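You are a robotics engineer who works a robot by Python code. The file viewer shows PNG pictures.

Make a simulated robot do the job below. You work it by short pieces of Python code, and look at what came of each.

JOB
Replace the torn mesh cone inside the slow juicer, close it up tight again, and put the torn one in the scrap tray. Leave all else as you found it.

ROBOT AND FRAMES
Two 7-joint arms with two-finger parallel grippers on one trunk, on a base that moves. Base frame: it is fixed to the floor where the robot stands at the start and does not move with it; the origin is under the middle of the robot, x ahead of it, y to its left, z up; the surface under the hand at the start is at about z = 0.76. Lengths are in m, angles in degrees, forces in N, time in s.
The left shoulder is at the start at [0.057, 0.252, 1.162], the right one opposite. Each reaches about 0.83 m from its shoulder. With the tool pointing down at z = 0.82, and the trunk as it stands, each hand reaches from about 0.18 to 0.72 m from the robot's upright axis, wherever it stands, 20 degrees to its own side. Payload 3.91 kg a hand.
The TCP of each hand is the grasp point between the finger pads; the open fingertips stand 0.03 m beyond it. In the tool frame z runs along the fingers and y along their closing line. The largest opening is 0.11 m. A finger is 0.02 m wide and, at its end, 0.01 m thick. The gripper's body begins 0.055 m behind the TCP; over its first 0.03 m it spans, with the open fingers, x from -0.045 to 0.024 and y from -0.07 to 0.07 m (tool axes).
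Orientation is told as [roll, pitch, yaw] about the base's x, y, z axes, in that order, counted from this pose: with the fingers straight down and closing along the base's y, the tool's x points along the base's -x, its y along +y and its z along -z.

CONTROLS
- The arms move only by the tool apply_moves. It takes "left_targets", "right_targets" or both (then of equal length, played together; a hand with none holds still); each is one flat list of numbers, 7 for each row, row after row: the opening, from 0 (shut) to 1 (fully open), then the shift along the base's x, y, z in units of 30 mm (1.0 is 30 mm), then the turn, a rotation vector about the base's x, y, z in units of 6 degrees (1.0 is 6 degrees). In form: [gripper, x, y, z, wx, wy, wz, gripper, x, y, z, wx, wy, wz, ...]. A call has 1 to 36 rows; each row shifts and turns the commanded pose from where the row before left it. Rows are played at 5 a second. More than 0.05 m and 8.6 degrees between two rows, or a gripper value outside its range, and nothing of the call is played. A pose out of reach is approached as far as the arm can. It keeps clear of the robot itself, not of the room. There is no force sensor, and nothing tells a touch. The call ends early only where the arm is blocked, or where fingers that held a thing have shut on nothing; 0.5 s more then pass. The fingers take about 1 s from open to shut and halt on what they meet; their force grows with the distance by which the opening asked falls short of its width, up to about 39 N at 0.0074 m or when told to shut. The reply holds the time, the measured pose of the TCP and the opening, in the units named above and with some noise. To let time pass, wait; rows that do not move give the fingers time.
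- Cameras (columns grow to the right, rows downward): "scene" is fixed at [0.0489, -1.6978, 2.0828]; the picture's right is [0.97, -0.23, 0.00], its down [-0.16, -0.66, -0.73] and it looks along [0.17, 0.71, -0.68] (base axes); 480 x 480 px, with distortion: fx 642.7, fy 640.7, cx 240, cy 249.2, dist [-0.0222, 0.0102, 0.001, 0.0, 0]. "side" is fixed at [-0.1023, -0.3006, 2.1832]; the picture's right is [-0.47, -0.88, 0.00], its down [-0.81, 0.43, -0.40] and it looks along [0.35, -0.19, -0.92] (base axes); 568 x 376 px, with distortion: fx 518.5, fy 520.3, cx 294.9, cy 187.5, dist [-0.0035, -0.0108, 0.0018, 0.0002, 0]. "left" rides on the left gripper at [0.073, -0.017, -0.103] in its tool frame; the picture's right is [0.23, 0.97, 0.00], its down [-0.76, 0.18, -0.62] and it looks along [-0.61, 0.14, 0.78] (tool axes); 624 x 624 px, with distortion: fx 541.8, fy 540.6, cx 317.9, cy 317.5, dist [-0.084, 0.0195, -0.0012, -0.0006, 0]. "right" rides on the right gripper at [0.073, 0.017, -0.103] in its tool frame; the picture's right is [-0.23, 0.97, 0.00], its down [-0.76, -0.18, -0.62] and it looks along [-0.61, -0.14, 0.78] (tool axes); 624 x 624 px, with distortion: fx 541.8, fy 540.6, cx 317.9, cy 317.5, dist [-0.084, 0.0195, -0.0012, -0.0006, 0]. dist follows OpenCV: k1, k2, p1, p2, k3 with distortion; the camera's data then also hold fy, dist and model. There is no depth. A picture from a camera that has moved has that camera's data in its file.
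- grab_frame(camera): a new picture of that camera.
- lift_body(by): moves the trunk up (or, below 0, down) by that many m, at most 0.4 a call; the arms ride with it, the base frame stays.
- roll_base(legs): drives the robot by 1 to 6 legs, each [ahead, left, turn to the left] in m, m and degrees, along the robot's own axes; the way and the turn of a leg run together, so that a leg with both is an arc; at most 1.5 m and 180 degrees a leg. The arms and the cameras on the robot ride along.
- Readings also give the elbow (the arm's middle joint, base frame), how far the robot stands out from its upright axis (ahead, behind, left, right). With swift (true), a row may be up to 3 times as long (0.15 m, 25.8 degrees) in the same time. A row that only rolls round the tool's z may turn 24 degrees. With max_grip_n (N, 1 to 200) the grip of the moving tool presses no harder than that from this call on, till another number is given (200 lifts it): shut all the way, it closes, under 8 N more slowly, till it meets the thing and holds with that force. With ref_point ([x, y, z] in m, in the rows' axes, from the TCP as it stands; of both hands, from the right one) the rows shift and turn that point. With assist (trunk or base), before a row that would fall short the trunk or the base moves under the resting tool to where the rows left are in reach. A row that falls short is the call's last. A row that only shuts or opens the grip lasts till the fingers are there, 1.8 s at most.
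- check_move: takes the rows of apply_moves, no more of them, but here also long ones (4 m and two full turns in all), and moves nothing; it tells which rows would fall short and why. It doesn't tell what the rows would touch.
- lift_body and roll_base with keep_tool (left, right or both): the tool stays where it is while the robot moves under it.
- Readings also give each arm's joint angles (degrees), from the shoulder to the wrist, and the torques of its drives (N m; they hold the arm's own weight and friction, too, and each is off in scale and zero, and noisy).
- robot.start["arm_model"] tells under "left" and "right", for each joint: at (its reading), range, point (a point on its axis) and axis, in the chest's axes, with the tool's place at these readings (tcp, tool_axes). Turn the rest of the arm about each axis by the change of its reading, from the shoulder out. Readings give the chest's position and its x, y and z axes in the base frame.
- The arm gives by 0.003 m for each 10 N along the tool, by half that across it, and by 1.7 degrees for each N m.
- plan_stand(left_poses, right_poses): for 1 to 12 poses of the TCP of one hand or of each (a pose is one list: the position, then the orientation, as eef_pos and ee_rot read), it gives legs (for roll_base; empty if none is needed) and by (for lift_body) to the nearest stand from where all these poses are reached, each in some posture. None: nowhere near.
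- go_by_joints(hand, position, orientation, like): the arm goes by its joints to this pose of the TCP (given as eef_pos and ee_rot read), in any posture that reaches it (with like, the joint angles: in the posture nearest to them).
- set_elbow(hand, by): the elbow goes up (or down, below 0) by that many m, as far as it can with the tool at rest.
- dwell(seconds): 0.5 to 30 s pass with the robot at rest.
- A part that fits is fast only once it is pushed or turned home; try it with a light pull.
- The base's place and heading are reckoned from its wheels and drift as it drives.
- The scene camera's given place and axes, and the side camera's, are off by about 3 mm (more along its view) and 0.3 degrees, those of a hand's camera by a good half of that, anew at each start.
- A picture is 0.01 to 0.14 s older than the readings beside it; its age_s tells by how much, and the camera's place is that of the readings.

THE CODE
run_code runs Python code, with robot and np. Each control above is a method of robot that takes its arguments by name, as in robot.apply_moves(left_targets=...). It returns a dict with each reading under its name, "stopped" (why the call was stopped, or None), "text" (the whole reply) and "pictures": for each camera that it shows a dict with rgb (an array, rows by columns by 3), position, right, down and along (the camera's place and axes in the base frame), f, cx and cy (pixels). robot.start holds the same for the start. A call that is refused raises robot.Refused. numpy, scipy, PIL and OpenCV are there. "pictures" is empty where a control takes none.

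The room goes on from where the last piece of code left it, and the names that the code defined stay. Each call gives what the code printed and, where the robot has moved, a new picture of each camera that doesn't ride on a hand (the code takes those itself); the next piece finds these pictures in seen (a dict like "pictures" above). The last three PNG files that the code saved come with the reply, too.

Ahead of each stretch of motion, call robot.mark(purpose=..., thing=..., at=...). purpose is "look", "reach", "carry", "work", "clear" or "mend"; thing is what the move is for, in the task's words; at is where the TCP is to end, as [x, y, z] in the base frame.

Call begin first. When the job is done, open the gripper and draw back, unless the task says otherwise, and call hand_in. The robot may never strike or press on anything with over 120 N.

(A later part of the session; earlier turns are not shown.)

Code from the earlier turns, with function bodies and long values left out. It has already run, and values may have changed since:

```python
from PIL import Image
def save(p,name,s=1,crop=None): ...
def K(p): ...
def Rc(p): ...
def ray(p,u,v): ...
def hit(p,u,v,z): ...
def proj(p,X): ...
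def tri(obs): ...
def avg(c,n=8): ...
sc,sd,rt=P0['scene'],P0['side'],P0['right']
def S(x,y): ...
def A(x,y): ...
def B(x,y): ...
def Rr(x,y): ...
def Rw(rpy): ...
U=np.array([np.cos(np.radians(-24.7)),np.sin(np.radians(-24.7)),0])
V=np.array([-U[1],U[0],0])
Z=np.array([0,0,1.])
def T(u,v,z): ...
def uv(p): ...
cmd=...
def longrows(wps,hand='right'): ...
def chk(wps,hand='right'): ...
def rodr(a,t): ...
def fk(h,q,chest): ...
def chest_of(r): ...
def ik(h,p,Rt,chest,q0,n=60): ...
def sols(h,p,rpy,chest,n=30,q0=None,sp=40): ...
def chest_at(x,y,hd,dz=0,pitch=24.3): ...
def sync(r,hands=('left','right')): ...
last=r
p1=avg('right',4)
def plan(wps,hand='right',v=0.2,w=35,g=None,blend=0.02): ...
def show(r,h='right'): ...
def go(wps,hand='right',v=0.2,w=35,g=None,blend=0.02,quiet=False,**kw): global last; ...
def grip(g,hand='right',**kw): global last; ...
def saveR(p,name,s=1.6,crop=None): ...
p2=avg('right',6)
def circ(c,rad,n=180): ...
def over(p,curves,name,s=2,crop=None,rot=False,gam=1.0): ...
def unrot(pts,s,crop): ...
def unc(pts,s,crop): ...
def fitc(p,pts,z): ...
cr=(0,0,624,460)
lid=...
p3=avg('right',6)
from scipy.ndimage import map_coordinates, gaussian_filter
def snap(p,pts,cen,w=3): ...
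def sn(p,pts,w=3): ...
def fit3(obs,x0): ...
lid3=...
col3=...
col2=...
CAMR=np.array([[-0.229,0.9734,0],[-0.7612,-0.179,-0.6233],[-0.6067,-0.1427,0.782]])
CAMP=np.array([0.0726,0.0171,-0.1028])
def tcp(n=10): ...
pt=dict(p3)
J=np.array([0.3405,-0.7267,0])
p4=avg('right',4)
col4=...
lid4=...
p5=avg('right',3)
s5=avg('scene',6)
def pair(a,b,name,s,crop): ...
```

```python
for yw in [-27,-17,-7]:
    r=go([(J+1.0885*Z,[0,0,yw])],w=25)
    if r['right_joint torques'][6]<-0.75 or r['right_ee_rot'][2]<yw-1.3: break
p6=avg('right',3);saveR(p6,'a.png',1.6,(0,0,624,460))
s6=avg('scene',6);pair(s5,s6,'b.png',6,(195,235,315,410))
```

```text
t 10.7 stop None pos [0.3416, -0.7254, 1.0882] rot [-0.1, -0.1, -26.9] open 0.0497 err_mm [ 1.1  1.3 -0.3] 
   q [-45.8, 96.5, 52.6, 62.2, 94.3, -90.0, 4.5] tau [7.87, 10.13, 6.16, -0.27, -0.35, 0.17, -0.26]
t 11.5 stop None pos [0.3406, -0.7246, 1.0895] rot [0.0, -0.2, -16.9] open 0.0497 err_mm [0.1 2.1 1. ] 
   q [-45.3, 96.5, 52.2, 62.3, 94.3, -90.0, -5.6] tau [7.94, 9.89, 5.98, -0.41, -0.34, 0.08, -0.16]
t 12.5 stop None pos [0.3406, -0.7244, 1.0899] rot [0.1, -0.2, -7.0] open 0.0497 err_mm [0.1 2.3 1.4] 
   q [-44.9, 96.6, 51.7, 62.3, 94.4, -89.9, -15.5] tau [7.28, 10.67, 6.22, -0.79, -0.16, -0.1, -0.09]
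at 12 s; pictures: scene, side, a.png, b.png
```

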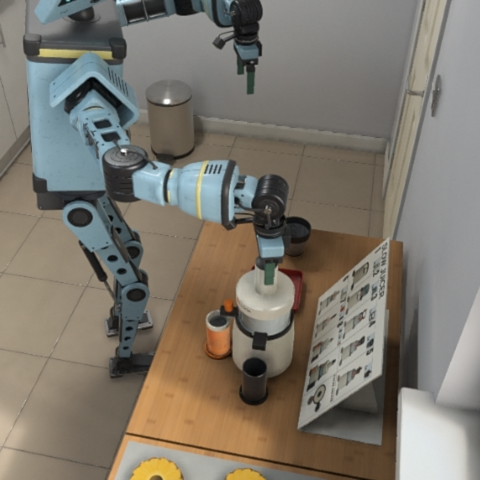

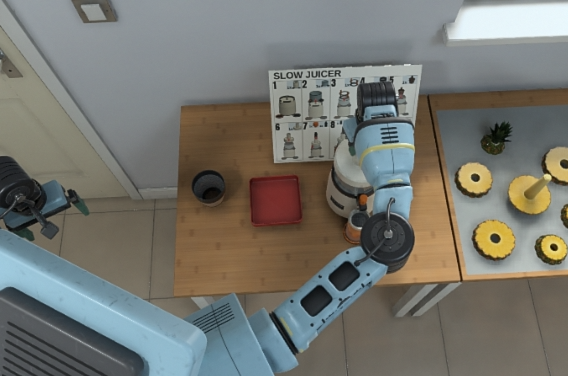

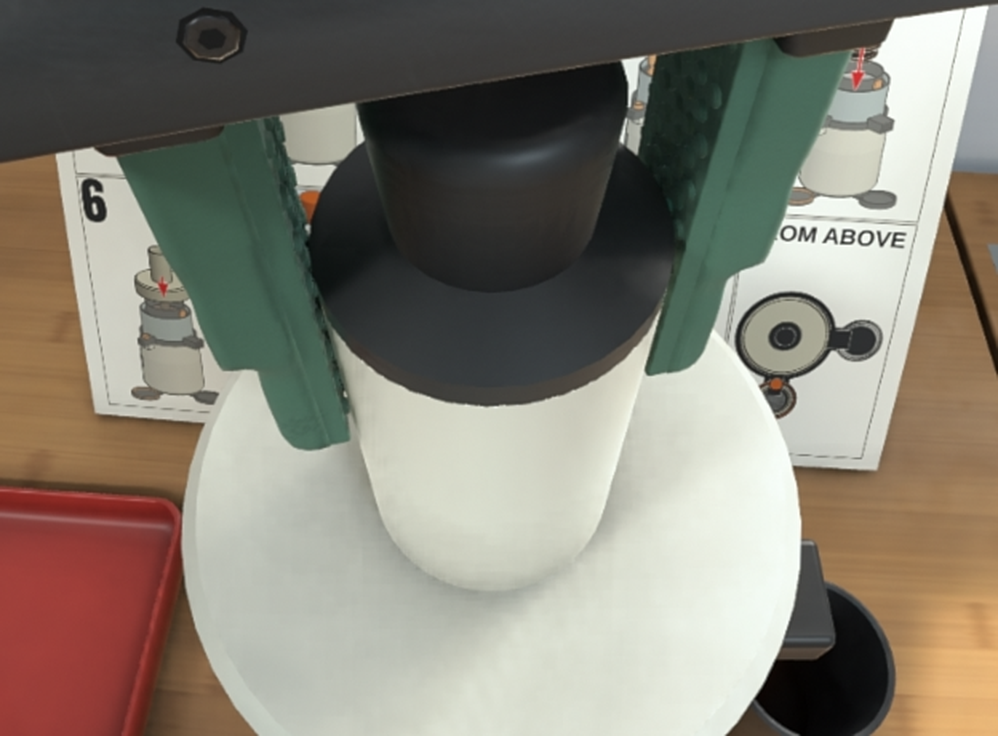

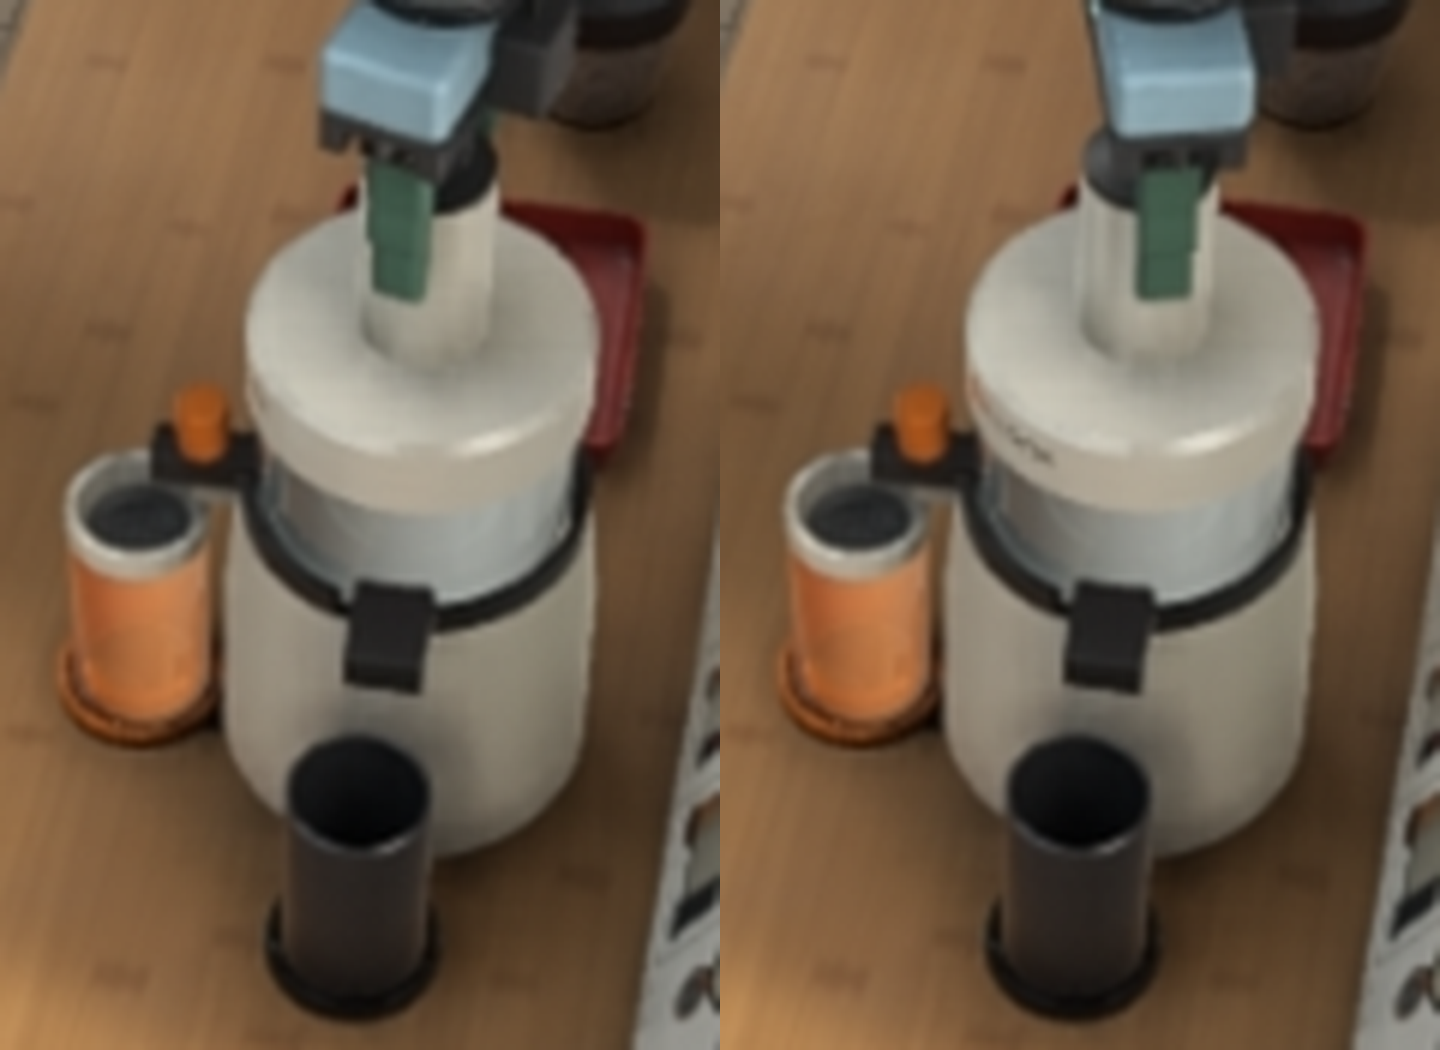

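```python
print(tcp(1))
r=go([(J+1.096*Z,[0,0,-7])],v=0.03)
p7=avg('right',3);pair(p6,p7,'a.png',3,(0,0,260,300));print(tcp(1))
s7=avg('scene',6);pair(s6,s7,'b.png',6,(195,235,315,410))
```

```text
(array([ 0.3415, -0.7238,  1.0913]), array([-0.1244, -0.1414, -6.8463]), array([0., 0., 0.]))
t 13.4 stop None pos [0.3409, -0.726, 1.0926] rot [0.1, -0.2, -7.1] open 0.0497 err_mm [ 0.4  0.7 -3.4] 
   q [-44.2, 96.4, 51.9, 62.4, 94.0, -90.6, -15.4] tau [11.07, 13.6, 8.91, 0.33, 0.0, -0.13, -0.05]
(array([ 0.3398, -0.7267,  1.0928]), array([ 0.1298, -0.1387, -6.9726]), array([0., 0., 0.]))
at 13 s; pictures: scene, side, a.png, b.png
```

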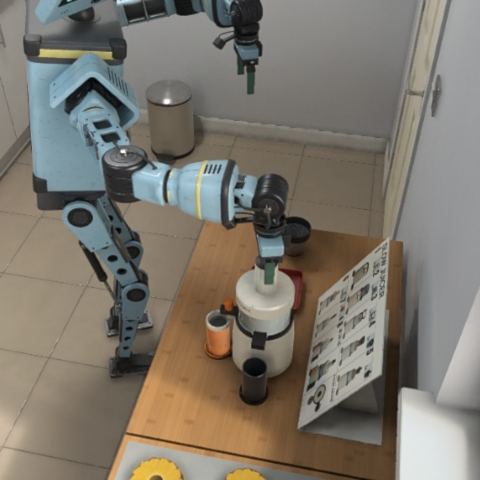

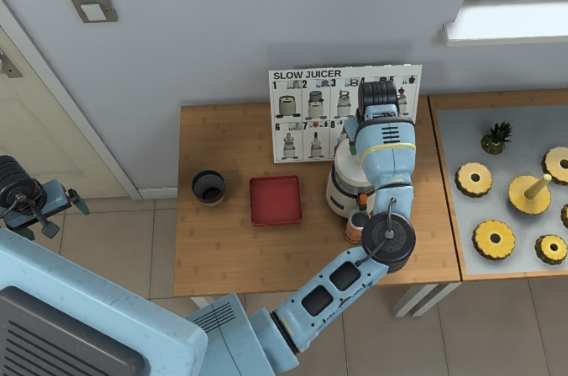

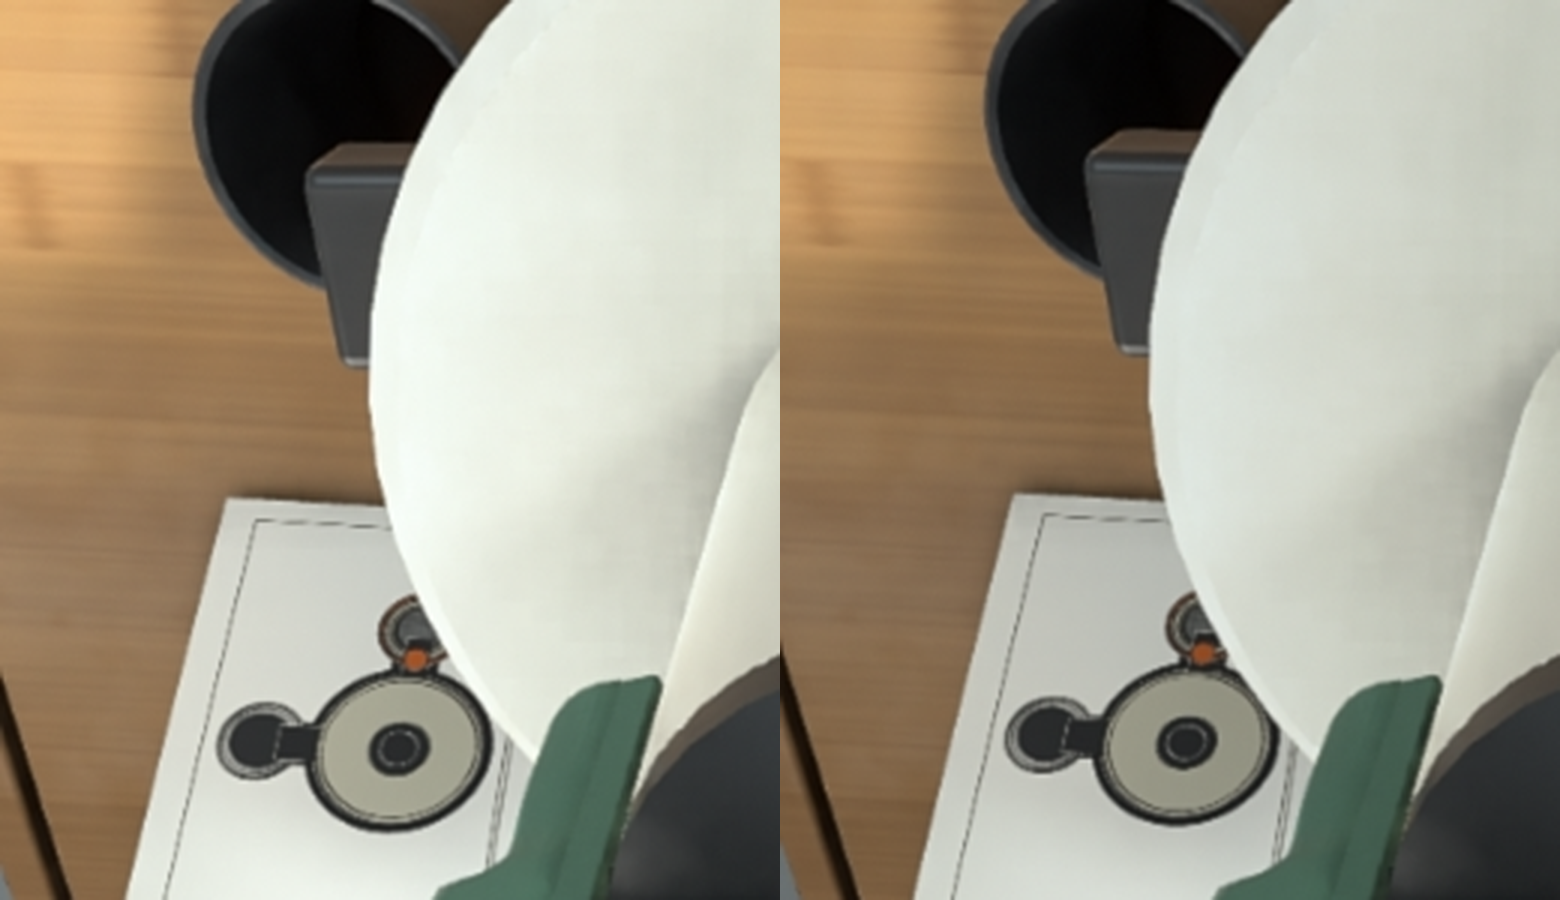

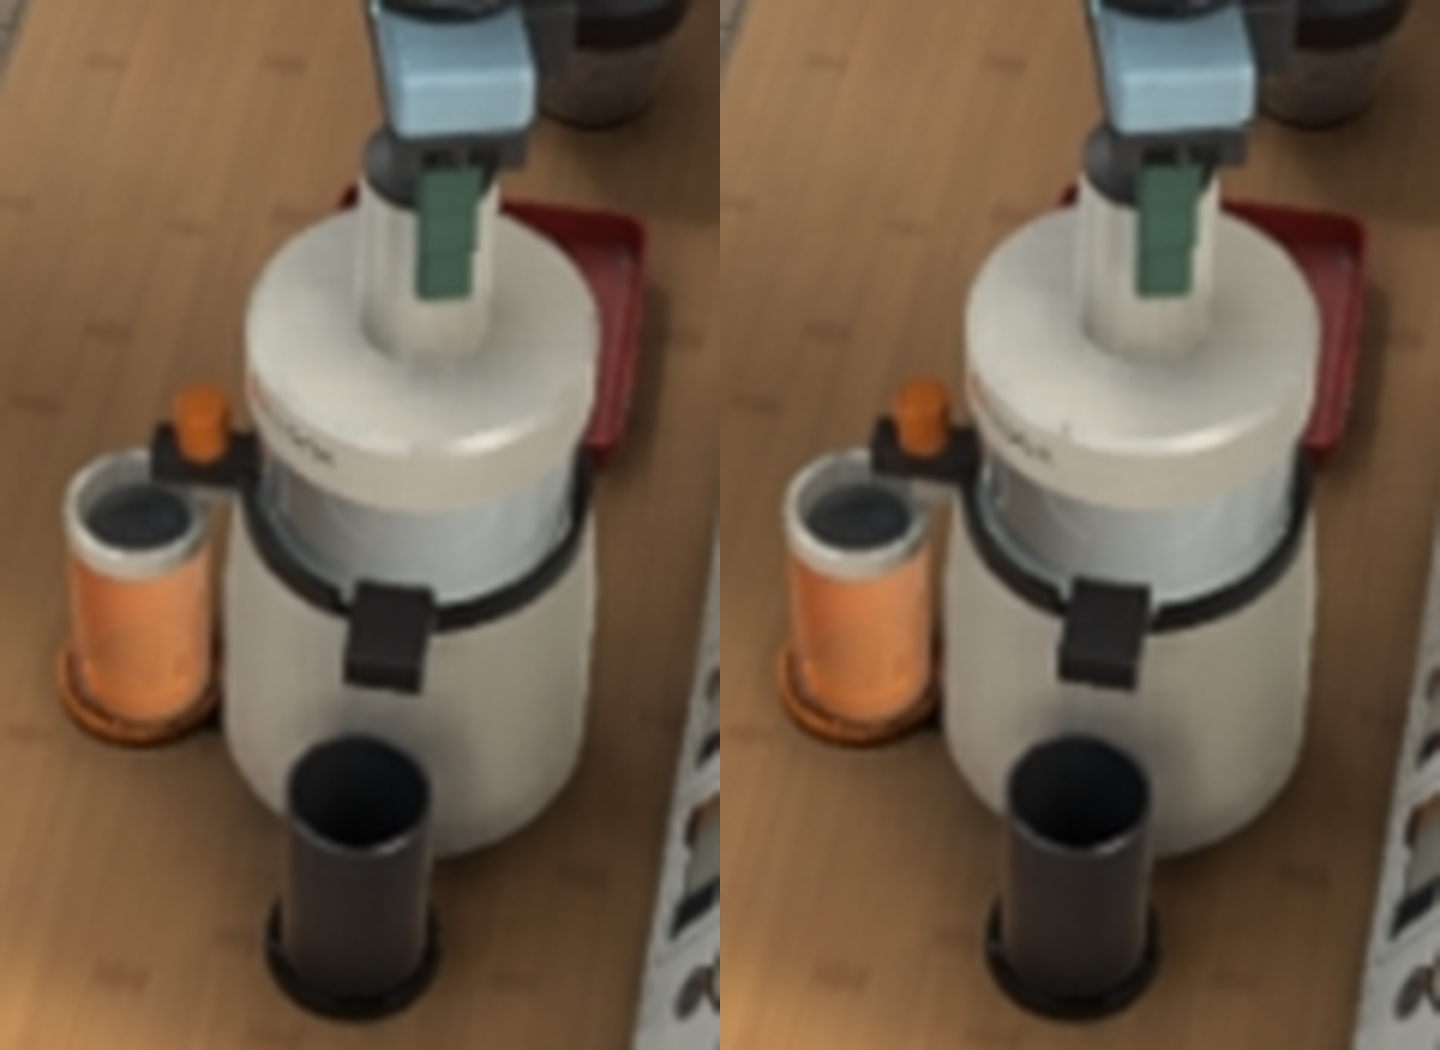

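```python
r=go([(J+1.0925*Z,[0,0,0]),(J+1.095*Z,[0,0,25])],w=30)
print(tcp(1))
if r['right_joint torques'][6]>-0.6:
    r=go([(J+1.097*Z,[0,0,55])],w=30);print(tcp(1))
p8=avg('right',3);saveR(p8,'a.png',1.6,(0,0,624,460))
s8=avg('scene',6);pair(s6,s8,'b.png',6,(195,235,315,410))
```

```text
t 15.1 stop None pos [0.3438, -0.726, 1.0922] rot [0.1, -0.2, 25.1] open 0.0497 err_mm [ 3.3  0.7 -2.8] 
   q [-43.4, 97.0, 50.4, 61.7, 94.9, -90.4, -47.8] tau [10.68, 14.17, 8.87, -0.96, -0.26, 0.16, -0.18]
(array([ 0.3424, -0.7249,  1.0939]), array([ 0.1978, -0.2388, 25.2712]), array([0., 0., 0.]))
t 16.8 stop None pos [0.3423, -0.7251, 1.0963] rot [0.1, -0.3, 55.2] open 0.0497 err_mm [ 1.8  1.6 -0.7] 
   q [-42.2, 97.2, 49.2, 61.6, 95.0, -90.6, -78.1] tau [9.09, 12.59, 7.41, -0.6, 0.02, -0.09, -0.12]
(array([ 0.3419, -0.7257,  1.0957]), array([ 0.049 , -0.1504, 55.3079]), array([0., 0., 0.]))
at 17 s; pictures: scene, side, a.png, b.png
```

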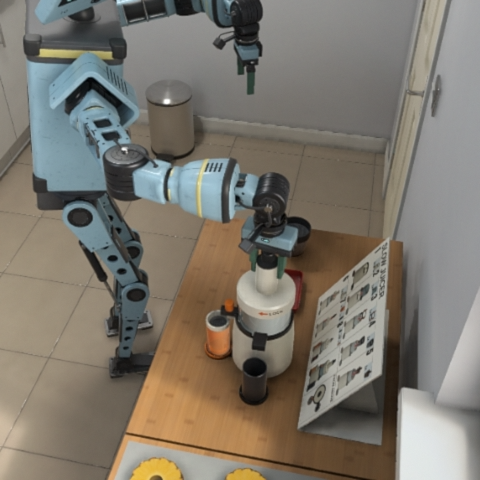

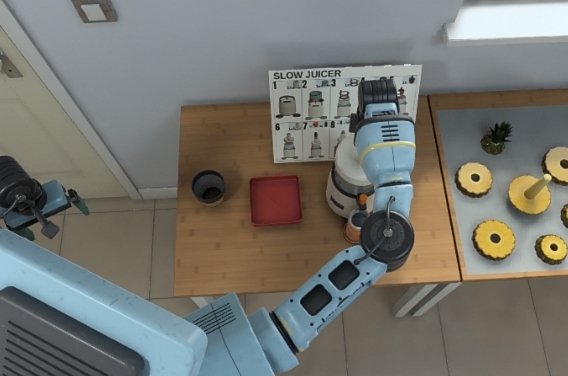

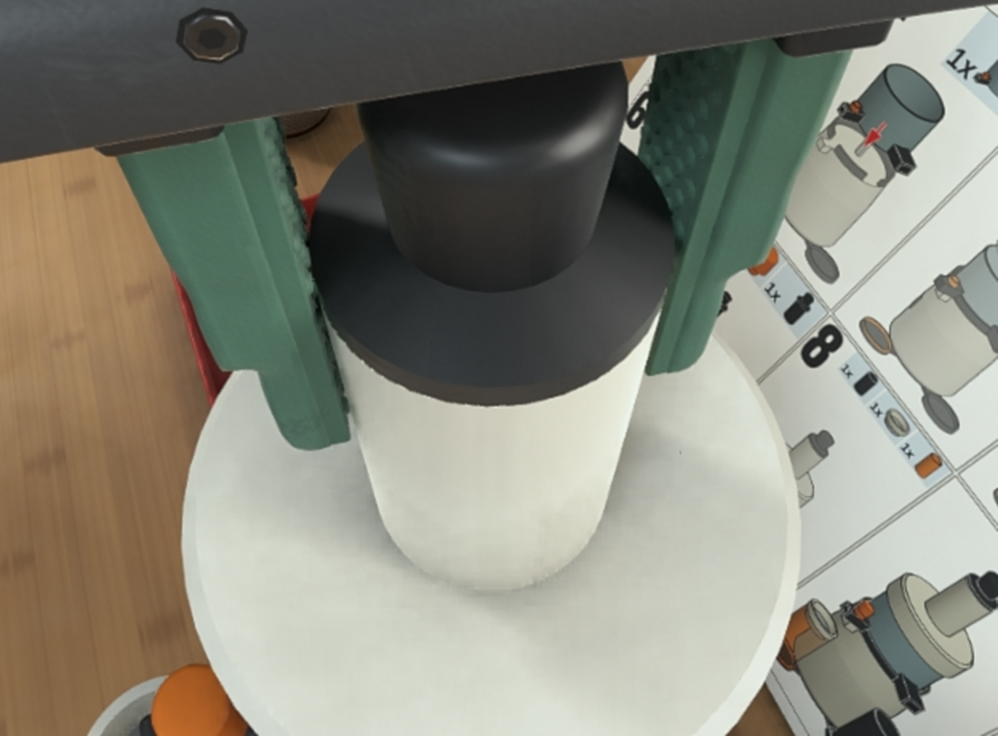

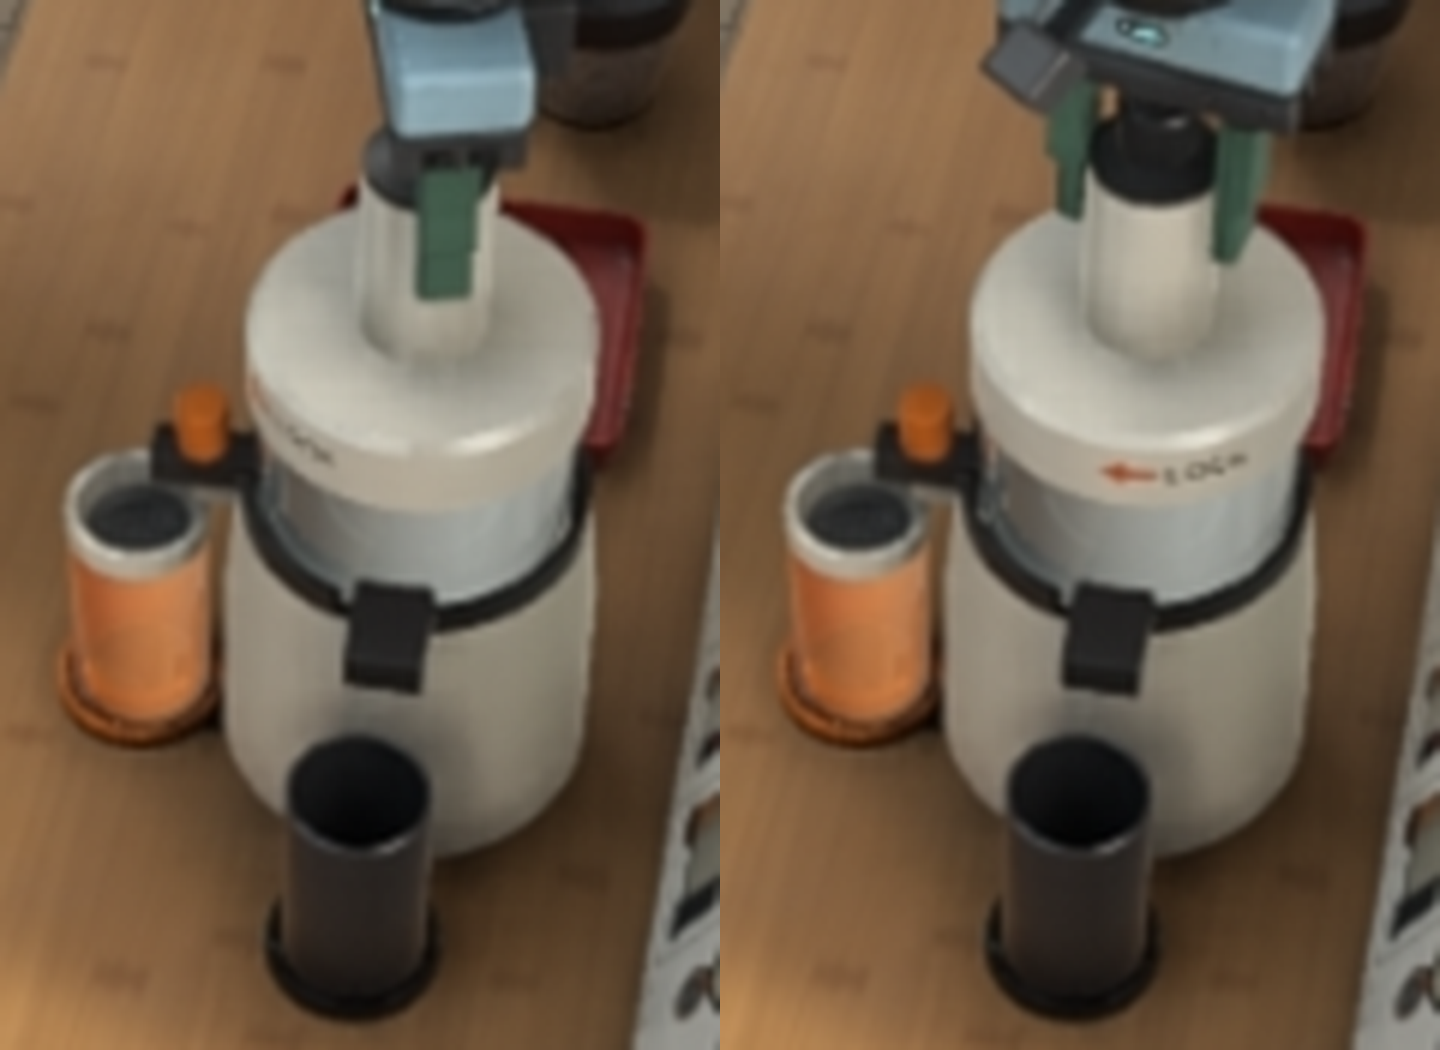

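```python
r=go([(J+[0.001,0.001,1.107],[0,0,55])],v=0.04);print(tcp(1))
p9=avg('right',3);pair(p8,p9,'a.png',3,(400,0,624,200))
s9=avg('scene',6);pair(s8,s9,'b.png',6,(195,235,315,410))
```

```text
t 17.7 stop None pos [0.343, -0.7249, 1.1083] rot [0.0, -0.1, 55.2] open 0.0497 err_mm [1.5 0.8 1.3] 
   q [-40.8, 97.4, 49.6, 61.5, 94.3, -92.3, -77.9] tau [8.66, 12.93, 7.4, 0.19, 0.05, -0.12, -0.08]
(array([ 0.3423, -0.7264,  1.1071]), array([ 0.0294, -0.1063, 55.2349]), array([0., 0., 0.]))
at 18 s; pictures: scene, side, a.png, b.png
```

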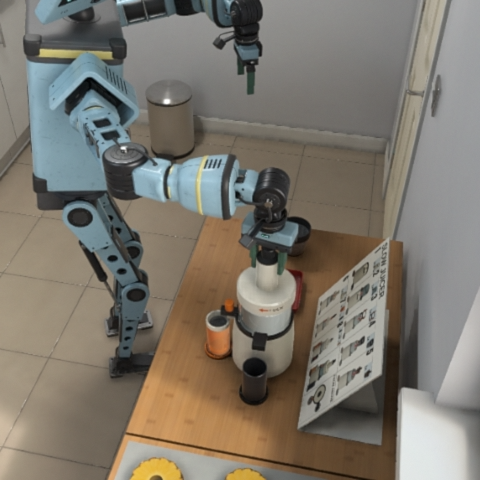

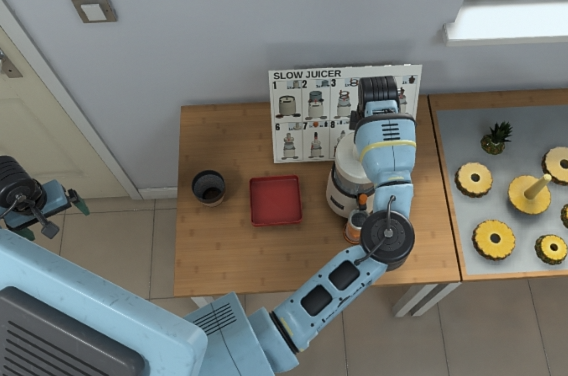

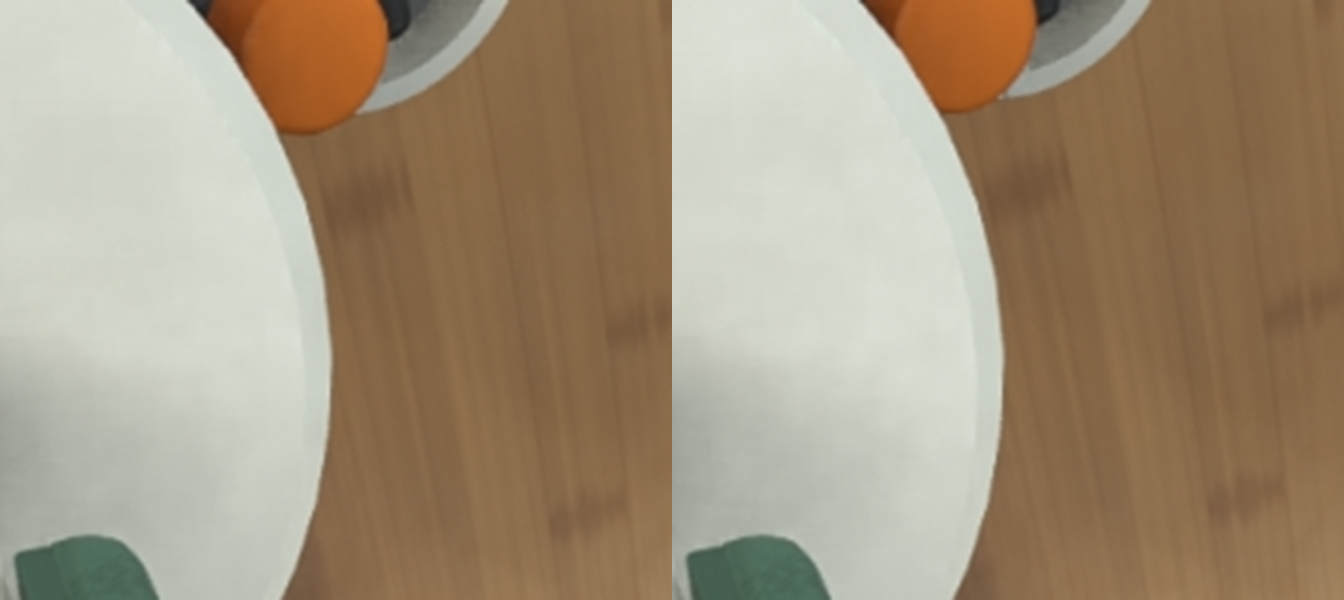

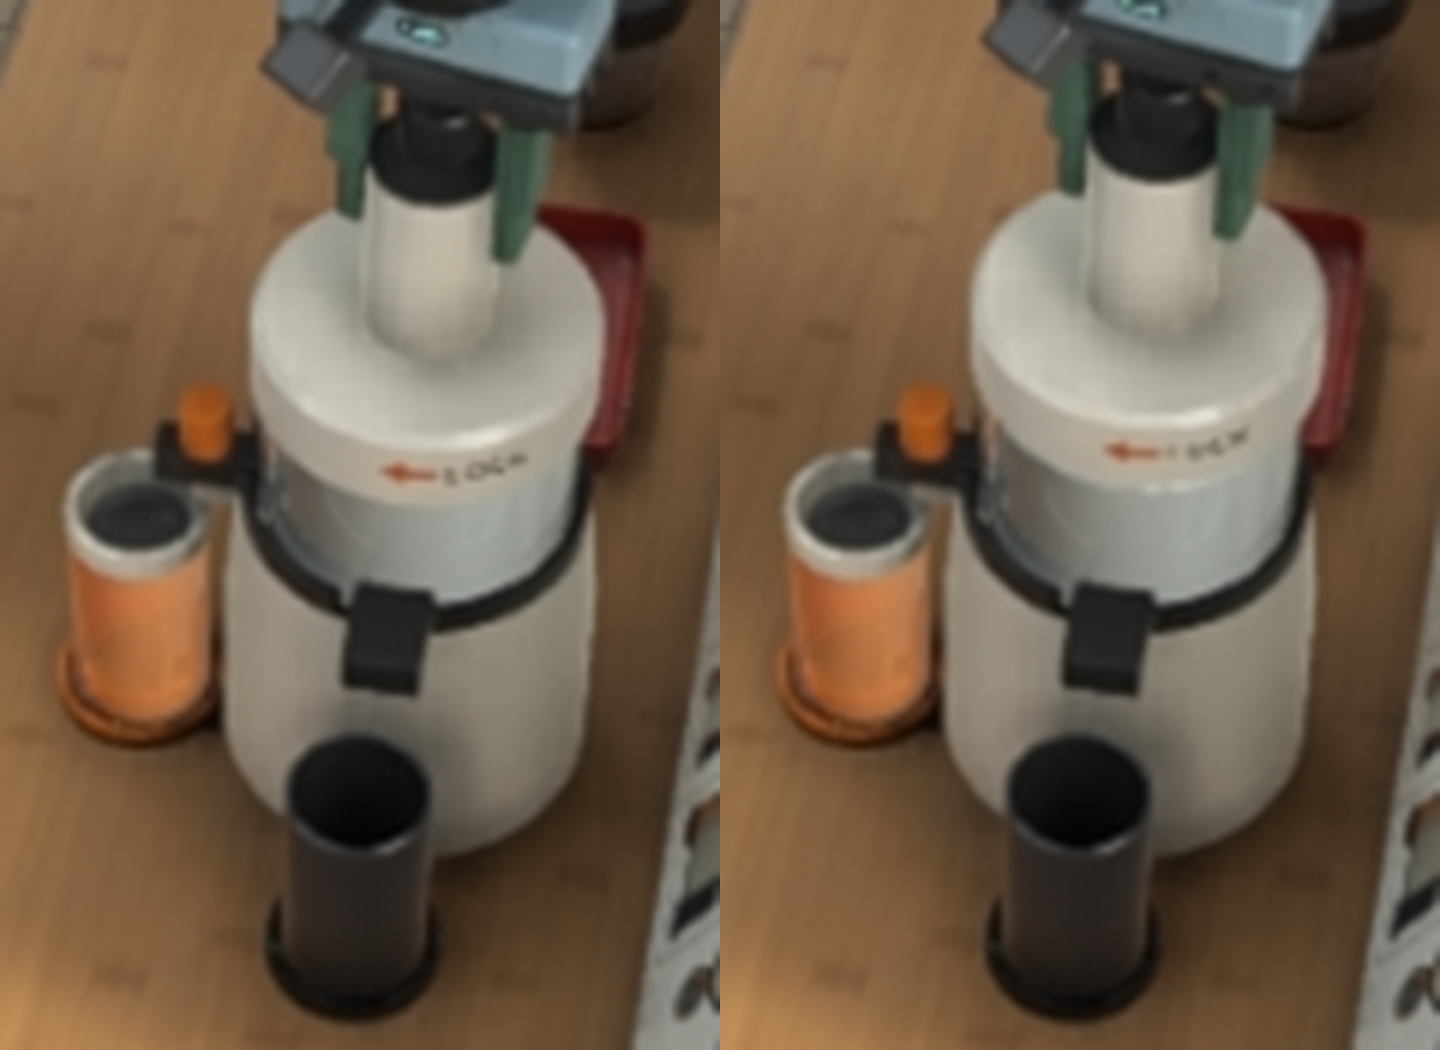

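```python
L=T(0.44,-0.225,0)
robot.mark(purpose='carry',thing='slow juicer lid',at=[float(L[0]),float(L[1]),0.868])
r=go([(J+[0.001,0.001,1.168],[0,0,55])],v=0.1)
s10=avg('scene',6);pair(s9,s10,'b.png',6,(195,215,315,390))
def planez(pa,pb,u0,u1,v0,v1,zs):
    uu,vv=np.meshgrid(np.arange(u0,u1,.001),np.arange(v0,v1,.001));out=[]
    for z in zs:
        X=uu.reshape(-1,1)*U+vv.reshape(-1,1)*V+z*Z;ims=[]
        for p in (pa,pb):
            x=proj(p,X);g=map_coordinates(p['rgb'].astype(float).mean(2),[x[:,1],x[:,0]],order=1).reshape(uu.shape)
            ims.append((gaussian_filter(g,1)-gaussian_filter(g,8)).ravel())
        out.append(round(np.corrcoef(*ims)[0,1],3))
    return list(zip(np.round(zs,3).tolist(),map(float,out)))
print(planez(rt,p1,0.45,0.52,-0.42,-0.1,np.arange(.745,.78,.003)))
print('chart BL',tri([Rr(360,455),(p1,397/1.6-.5,421/1.6-.5),(p2,*unrot([(107,633)],2,cr)[0])]))
print('chart BR',tri([(p2,*unrot([(827,368)],2,cr)[0]),(p3,*unrot([(711,462)],2,cr)[0]),(p6,*unrot([(878,470)],1.6,cr)[0])]))
lb=unrot([(470,607),(520,643),(600,662),(680,652),(740,622)],2,cr)
for u,v in lb:
    print([ (z,round(np.linalg.norm(hit(p2,u,v,z)[:2]-[0.3408,-0.7273]),4)) for z in (0.975,0.98,0.985)])
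```

```text
t 19.2 stop None pos [0.3447, -0.7237, 1.1672] rot [0.0, -0.1, 55.2] open 0.0497 err_mm [ 3.2  2.  -0.8] 
   q [-34.6, 100.3, 51.1, 58.6, 92.7, -100.2, -78.7] tau [8.87, 14.63, 7.14, 0.14, 0.18, -0.08, -0.14]
[(0.745, -0.078), (0.748, -0.076), (0.751, -0.073), (0.754, -0.074), (0.757, -0.075), (0.76, -0.075), (0.763, -0.075), (0.766, -0.076), (0.769, -0.077), (0.772, -0.077), (0.775, -0.077), (0.778, -0.077)]
chart BL (array([ 0.547 , -0.5714,  0.7614]), [0.001, 0.0005, 0.0008])
chart BR (array([ 0.3677, -0.9513,  0.7681]), [0.0011, 0.0002, 0.0011])
[(0.975, np.float64(0.0636)), (0.98, np.float64(0.0647)), (0.985, np.float64(0.0659))]
[(0.975, np.float64(0.0648)), (0.98, np.float64(0.0663)), (0.985, np.float64(0.0679))]
[(0.975, np.float64(0.0655)), (0.98, np.float64(0.0672)), (0.985, np.float64(0.069))]
[(0.975, np.float64(0.0666)), (0.98, np.float64(0.0682)), (0.985, np.float64(0.0698))]
[(0.975, np.float64(0.0677)), (0.98, np.float64(0.0689)), (0.985, np.float64(0.0701))]
at 19 s; pictures: scene, side, b.png
```

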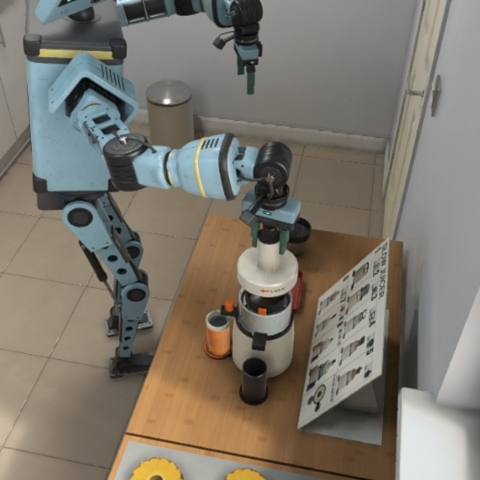

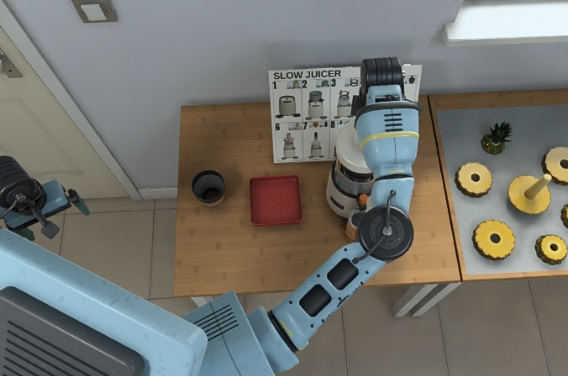

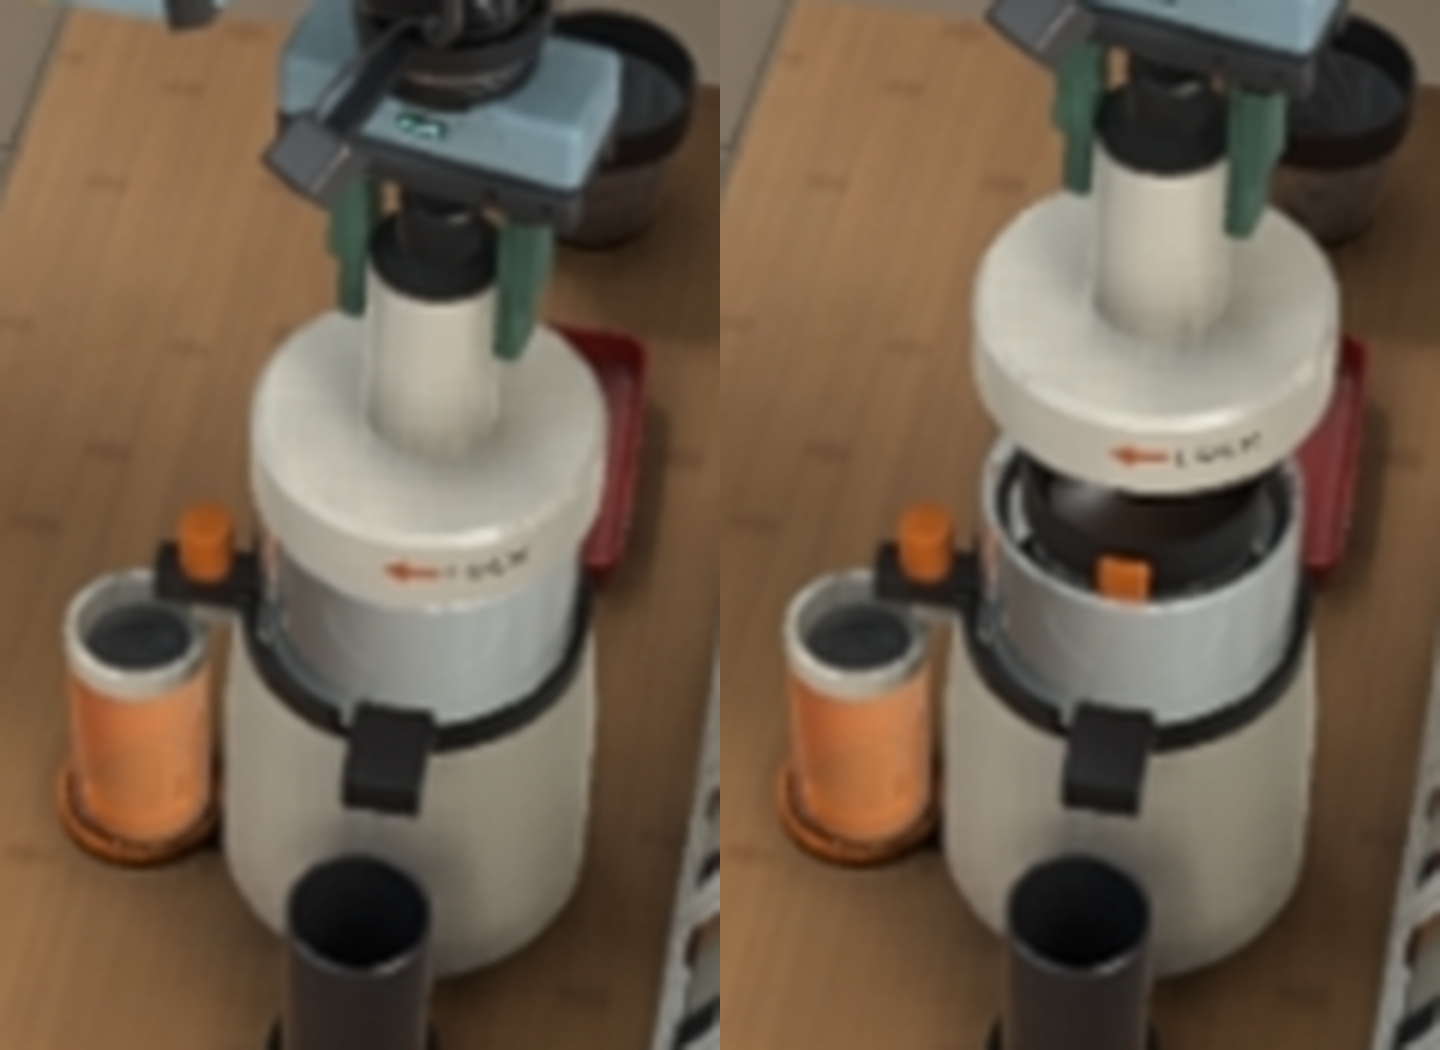

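```python
def resync(r=None,dz=0.0,wt=1.0):
    r=r or last;m=(np.array(r['right_eef_pos'])+tcp(1)[0])/2+dz*Z
    print('resync by',((m-cmd['right'][0])*1000).round(1));cmd['right'][0]=cmd['right'][0]+wt*(m-cmd['right'][0])
resync()
r=go([(T(0.535,-0.385,1.155),[0,0,40]),(L+0.97*Z,[0,0,20]),(L+0.885*Z,[0,0,20])],v=0.2,blend=0.04)
print(r['right_elbow'],tcp(1))
p10=avg('right',3);saveR(p10,'a.png',1.6,(0,0,624,460))
s11=avg('scene',6);d11=avg('side',6);save(s11,'b.png',5,(180,190,340,400));save(d11,'c.png',8,(310,120,430,250))
```

```text
resync by [ 2.6  1.9 -1. ]
t 22.5 stop None pos [0.3053, -0.3884, 0.8891] rot [0.0, 0.2, 20.4] open 0.0497 err_mm [-0.4 -0.1  4.1] 
   q [-55.9, 114.8, 22.0, 120.3, 74.9, -46.9, 34.3] tau [9.98, 4.9, 5.73, 1.36, 0.19, -0.02, -0.12]
[0.1534, -0.5501, 1.295] (array([ 0.3037, -0.3888,  0.8897]), array([-0.0554,  0.1865, 20.4782]), array([0., 0., 0.]))
at 22 s; pictures: scene, side, a.png, b.png, c.png
```

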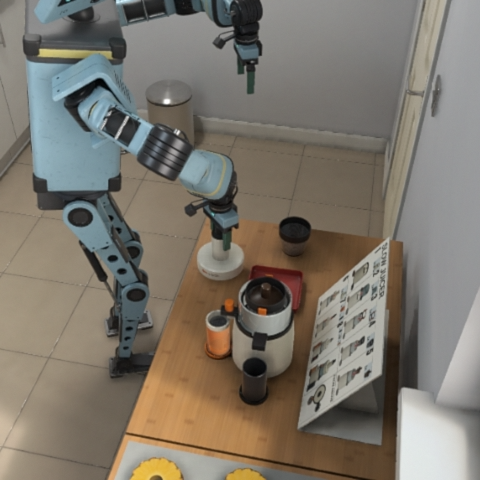

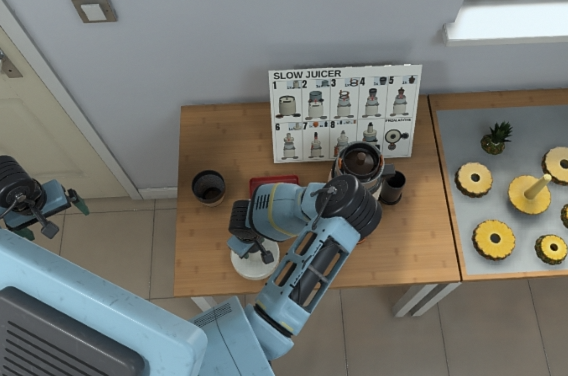

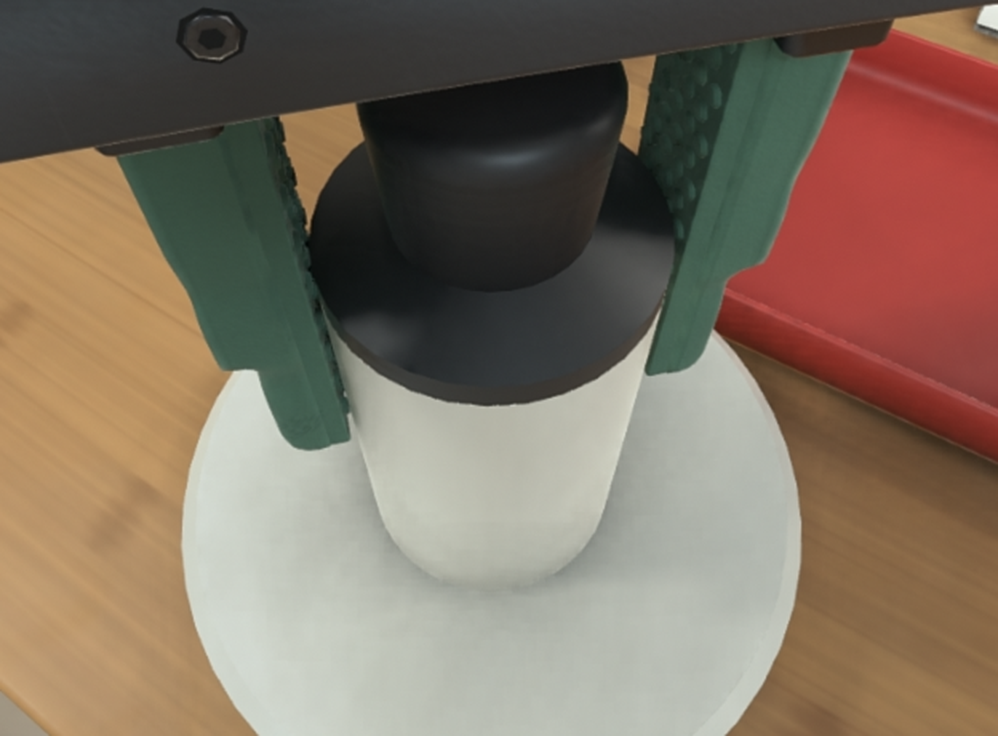

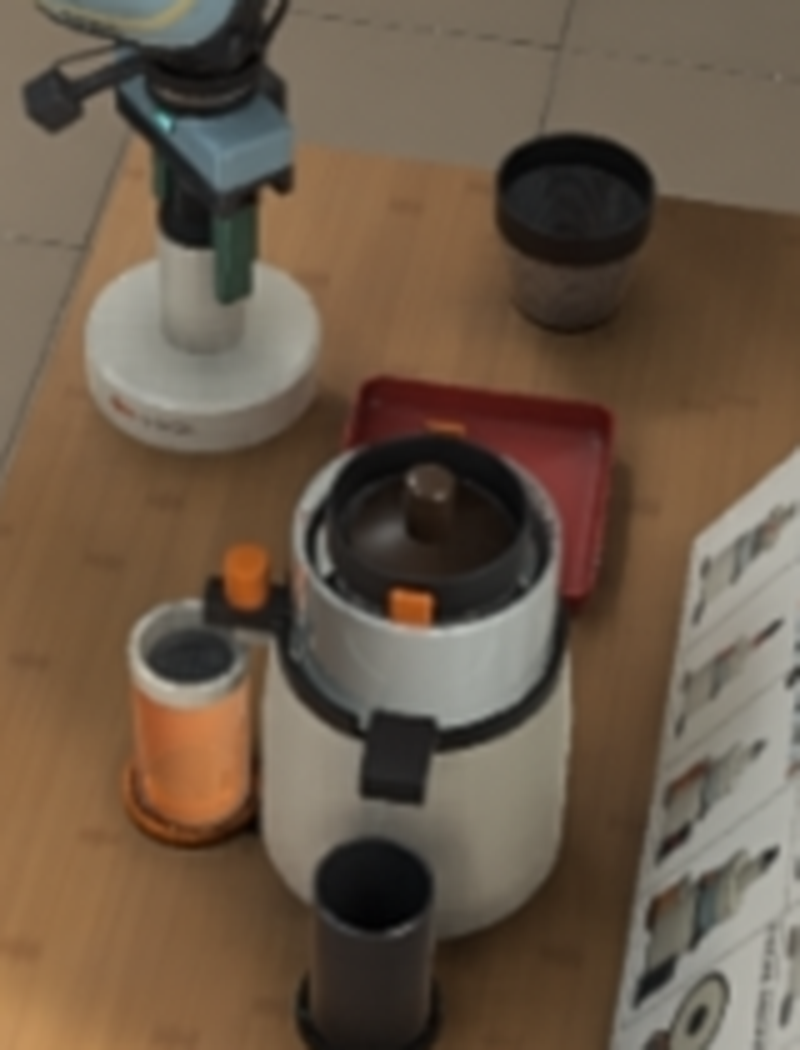

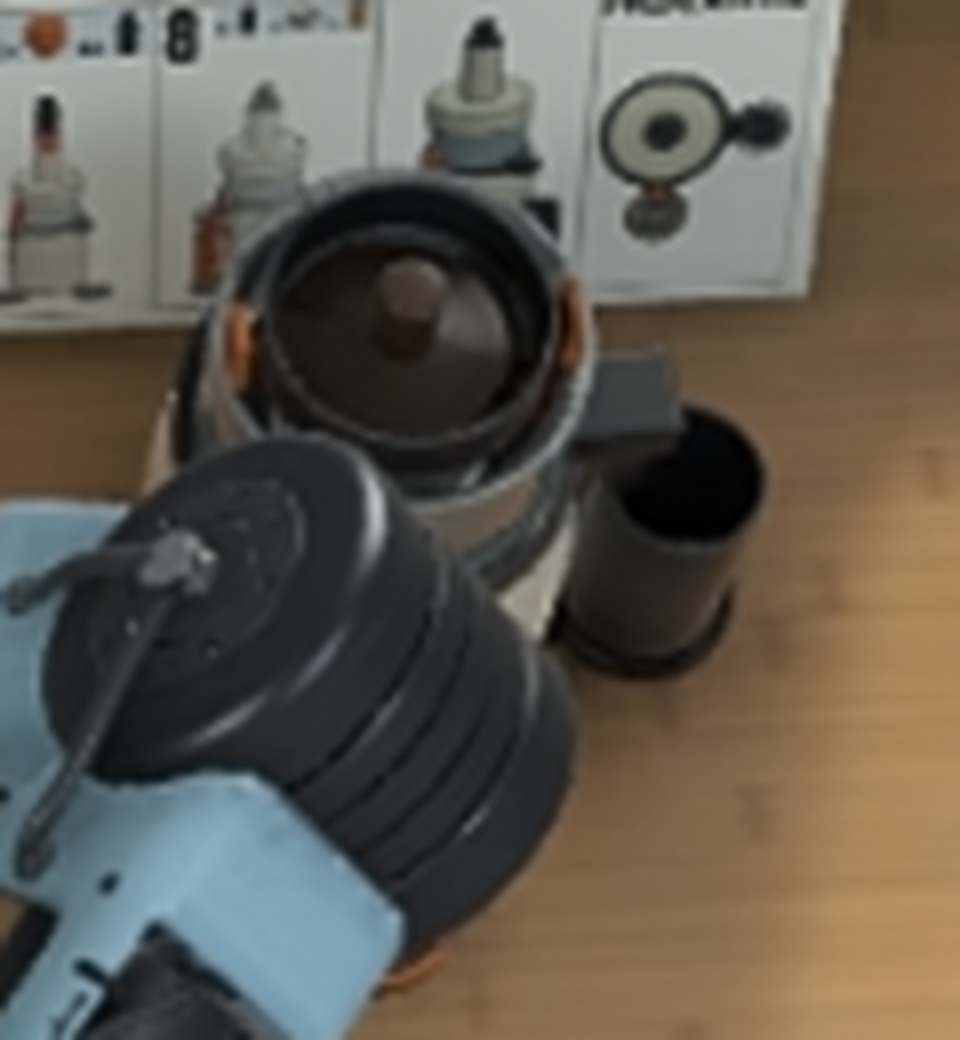

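```python
resync()
def force(r,r0):
    ch=chest_of(r);x,R,pts,axs=fk('right',r['right_joint angles'],ch);Jm=np.cross(axs,x-pts)
    d=np.array(r['right_joint torques'])-np.array(r0['right_joint torques'])
    return -np.linalg.lstsq(Jm,d,rcond=None)[0].round(1)
r0=last
for z in [0.869,0.866,0.863]:
    r=go([(L+z*Z,[0,0,20])],v=0.04);f=force(r,r0);print(f,tcp(1)[0])
    if f[2]>3.5: break
```

```text
resync by [-1.2 -0.3  4.4]
t 23.8 stop None pos [0.3067, -0.3873, 0.8696] rot [-0.1, 0.1, 20.4] open 0.0497 err_mm [1.  1.  0.6] 
   q [-58.2, 119.4, 19.4, 117.9, 74.1, -41.1, 36.8] tau [7.43, 3.55, 2.76, 0.93, 0.15, 0.05, -0.1]
[2.  2.5 6.9] [ 0.3058 -0.3892  0.8697]
at 24 s; pictures: scene, side
```

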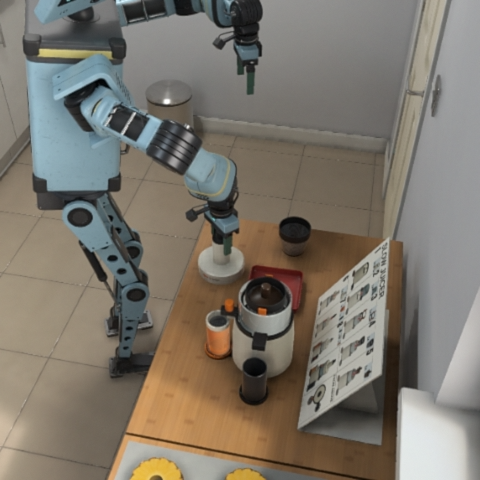

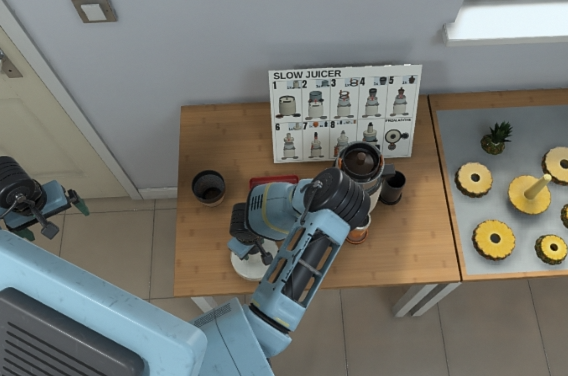

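```python
pa=avg('right',2);LIDPOSE=(np.array([0.3062,-0.3883,0.8696]),20.4)
robot.mark(purpose='clear',thing='slow juicer lid',at=[float(L[0]),float(L[1]),0.98])
grip(0.68)
pb=avg('right',2);pair(pa,pb,'a.png',2,(100,0,524,460));pLid=pb
def S2(x,y): return (s11,180+x/5-.5,190+y/5-.5)
def D2(x,y): return (d11,310+x/8-.5,120+y/8-.5)
print('stem top',tri([S2(430,482),D2(413,287)]))
print('cone top',tri([S2(429,508),D2(412,313)]))
print('blade',tri([S2(412,594),D2(574,320)]),tri([S2(447,427),D2(246,345)]))
```

```text
t 24.5 stop None pos [0.3045, -0.3888, 0.8652] rot [0.0, 0.2, 20.0] open 0.0747 err_mm [-1.2 -0.5 -3.8] 
   q [-59.1, 119.5, 19.6, 117.6, 73.3, -40.6, 37.8] tau [10.27, 4.17, 4.82, 1.53, 0.04, -0.14, -0.04]
stem top (array([ 0.3406, -0.7239,  1.0224]), [0.0035, 0.0035])
cone top (array([ 0.3398, -0.725 ,  1.0059]), [0.0029, 0.0029])
blade (array([ 0.3177, -0.7711,  1.0012]), [0.0007, 0.0007]) (array([ 0.3593, -0.674 ,  1.0023]), [0.0002, 0.0002])
at 24 s; pictures: scene, side, a.png
```

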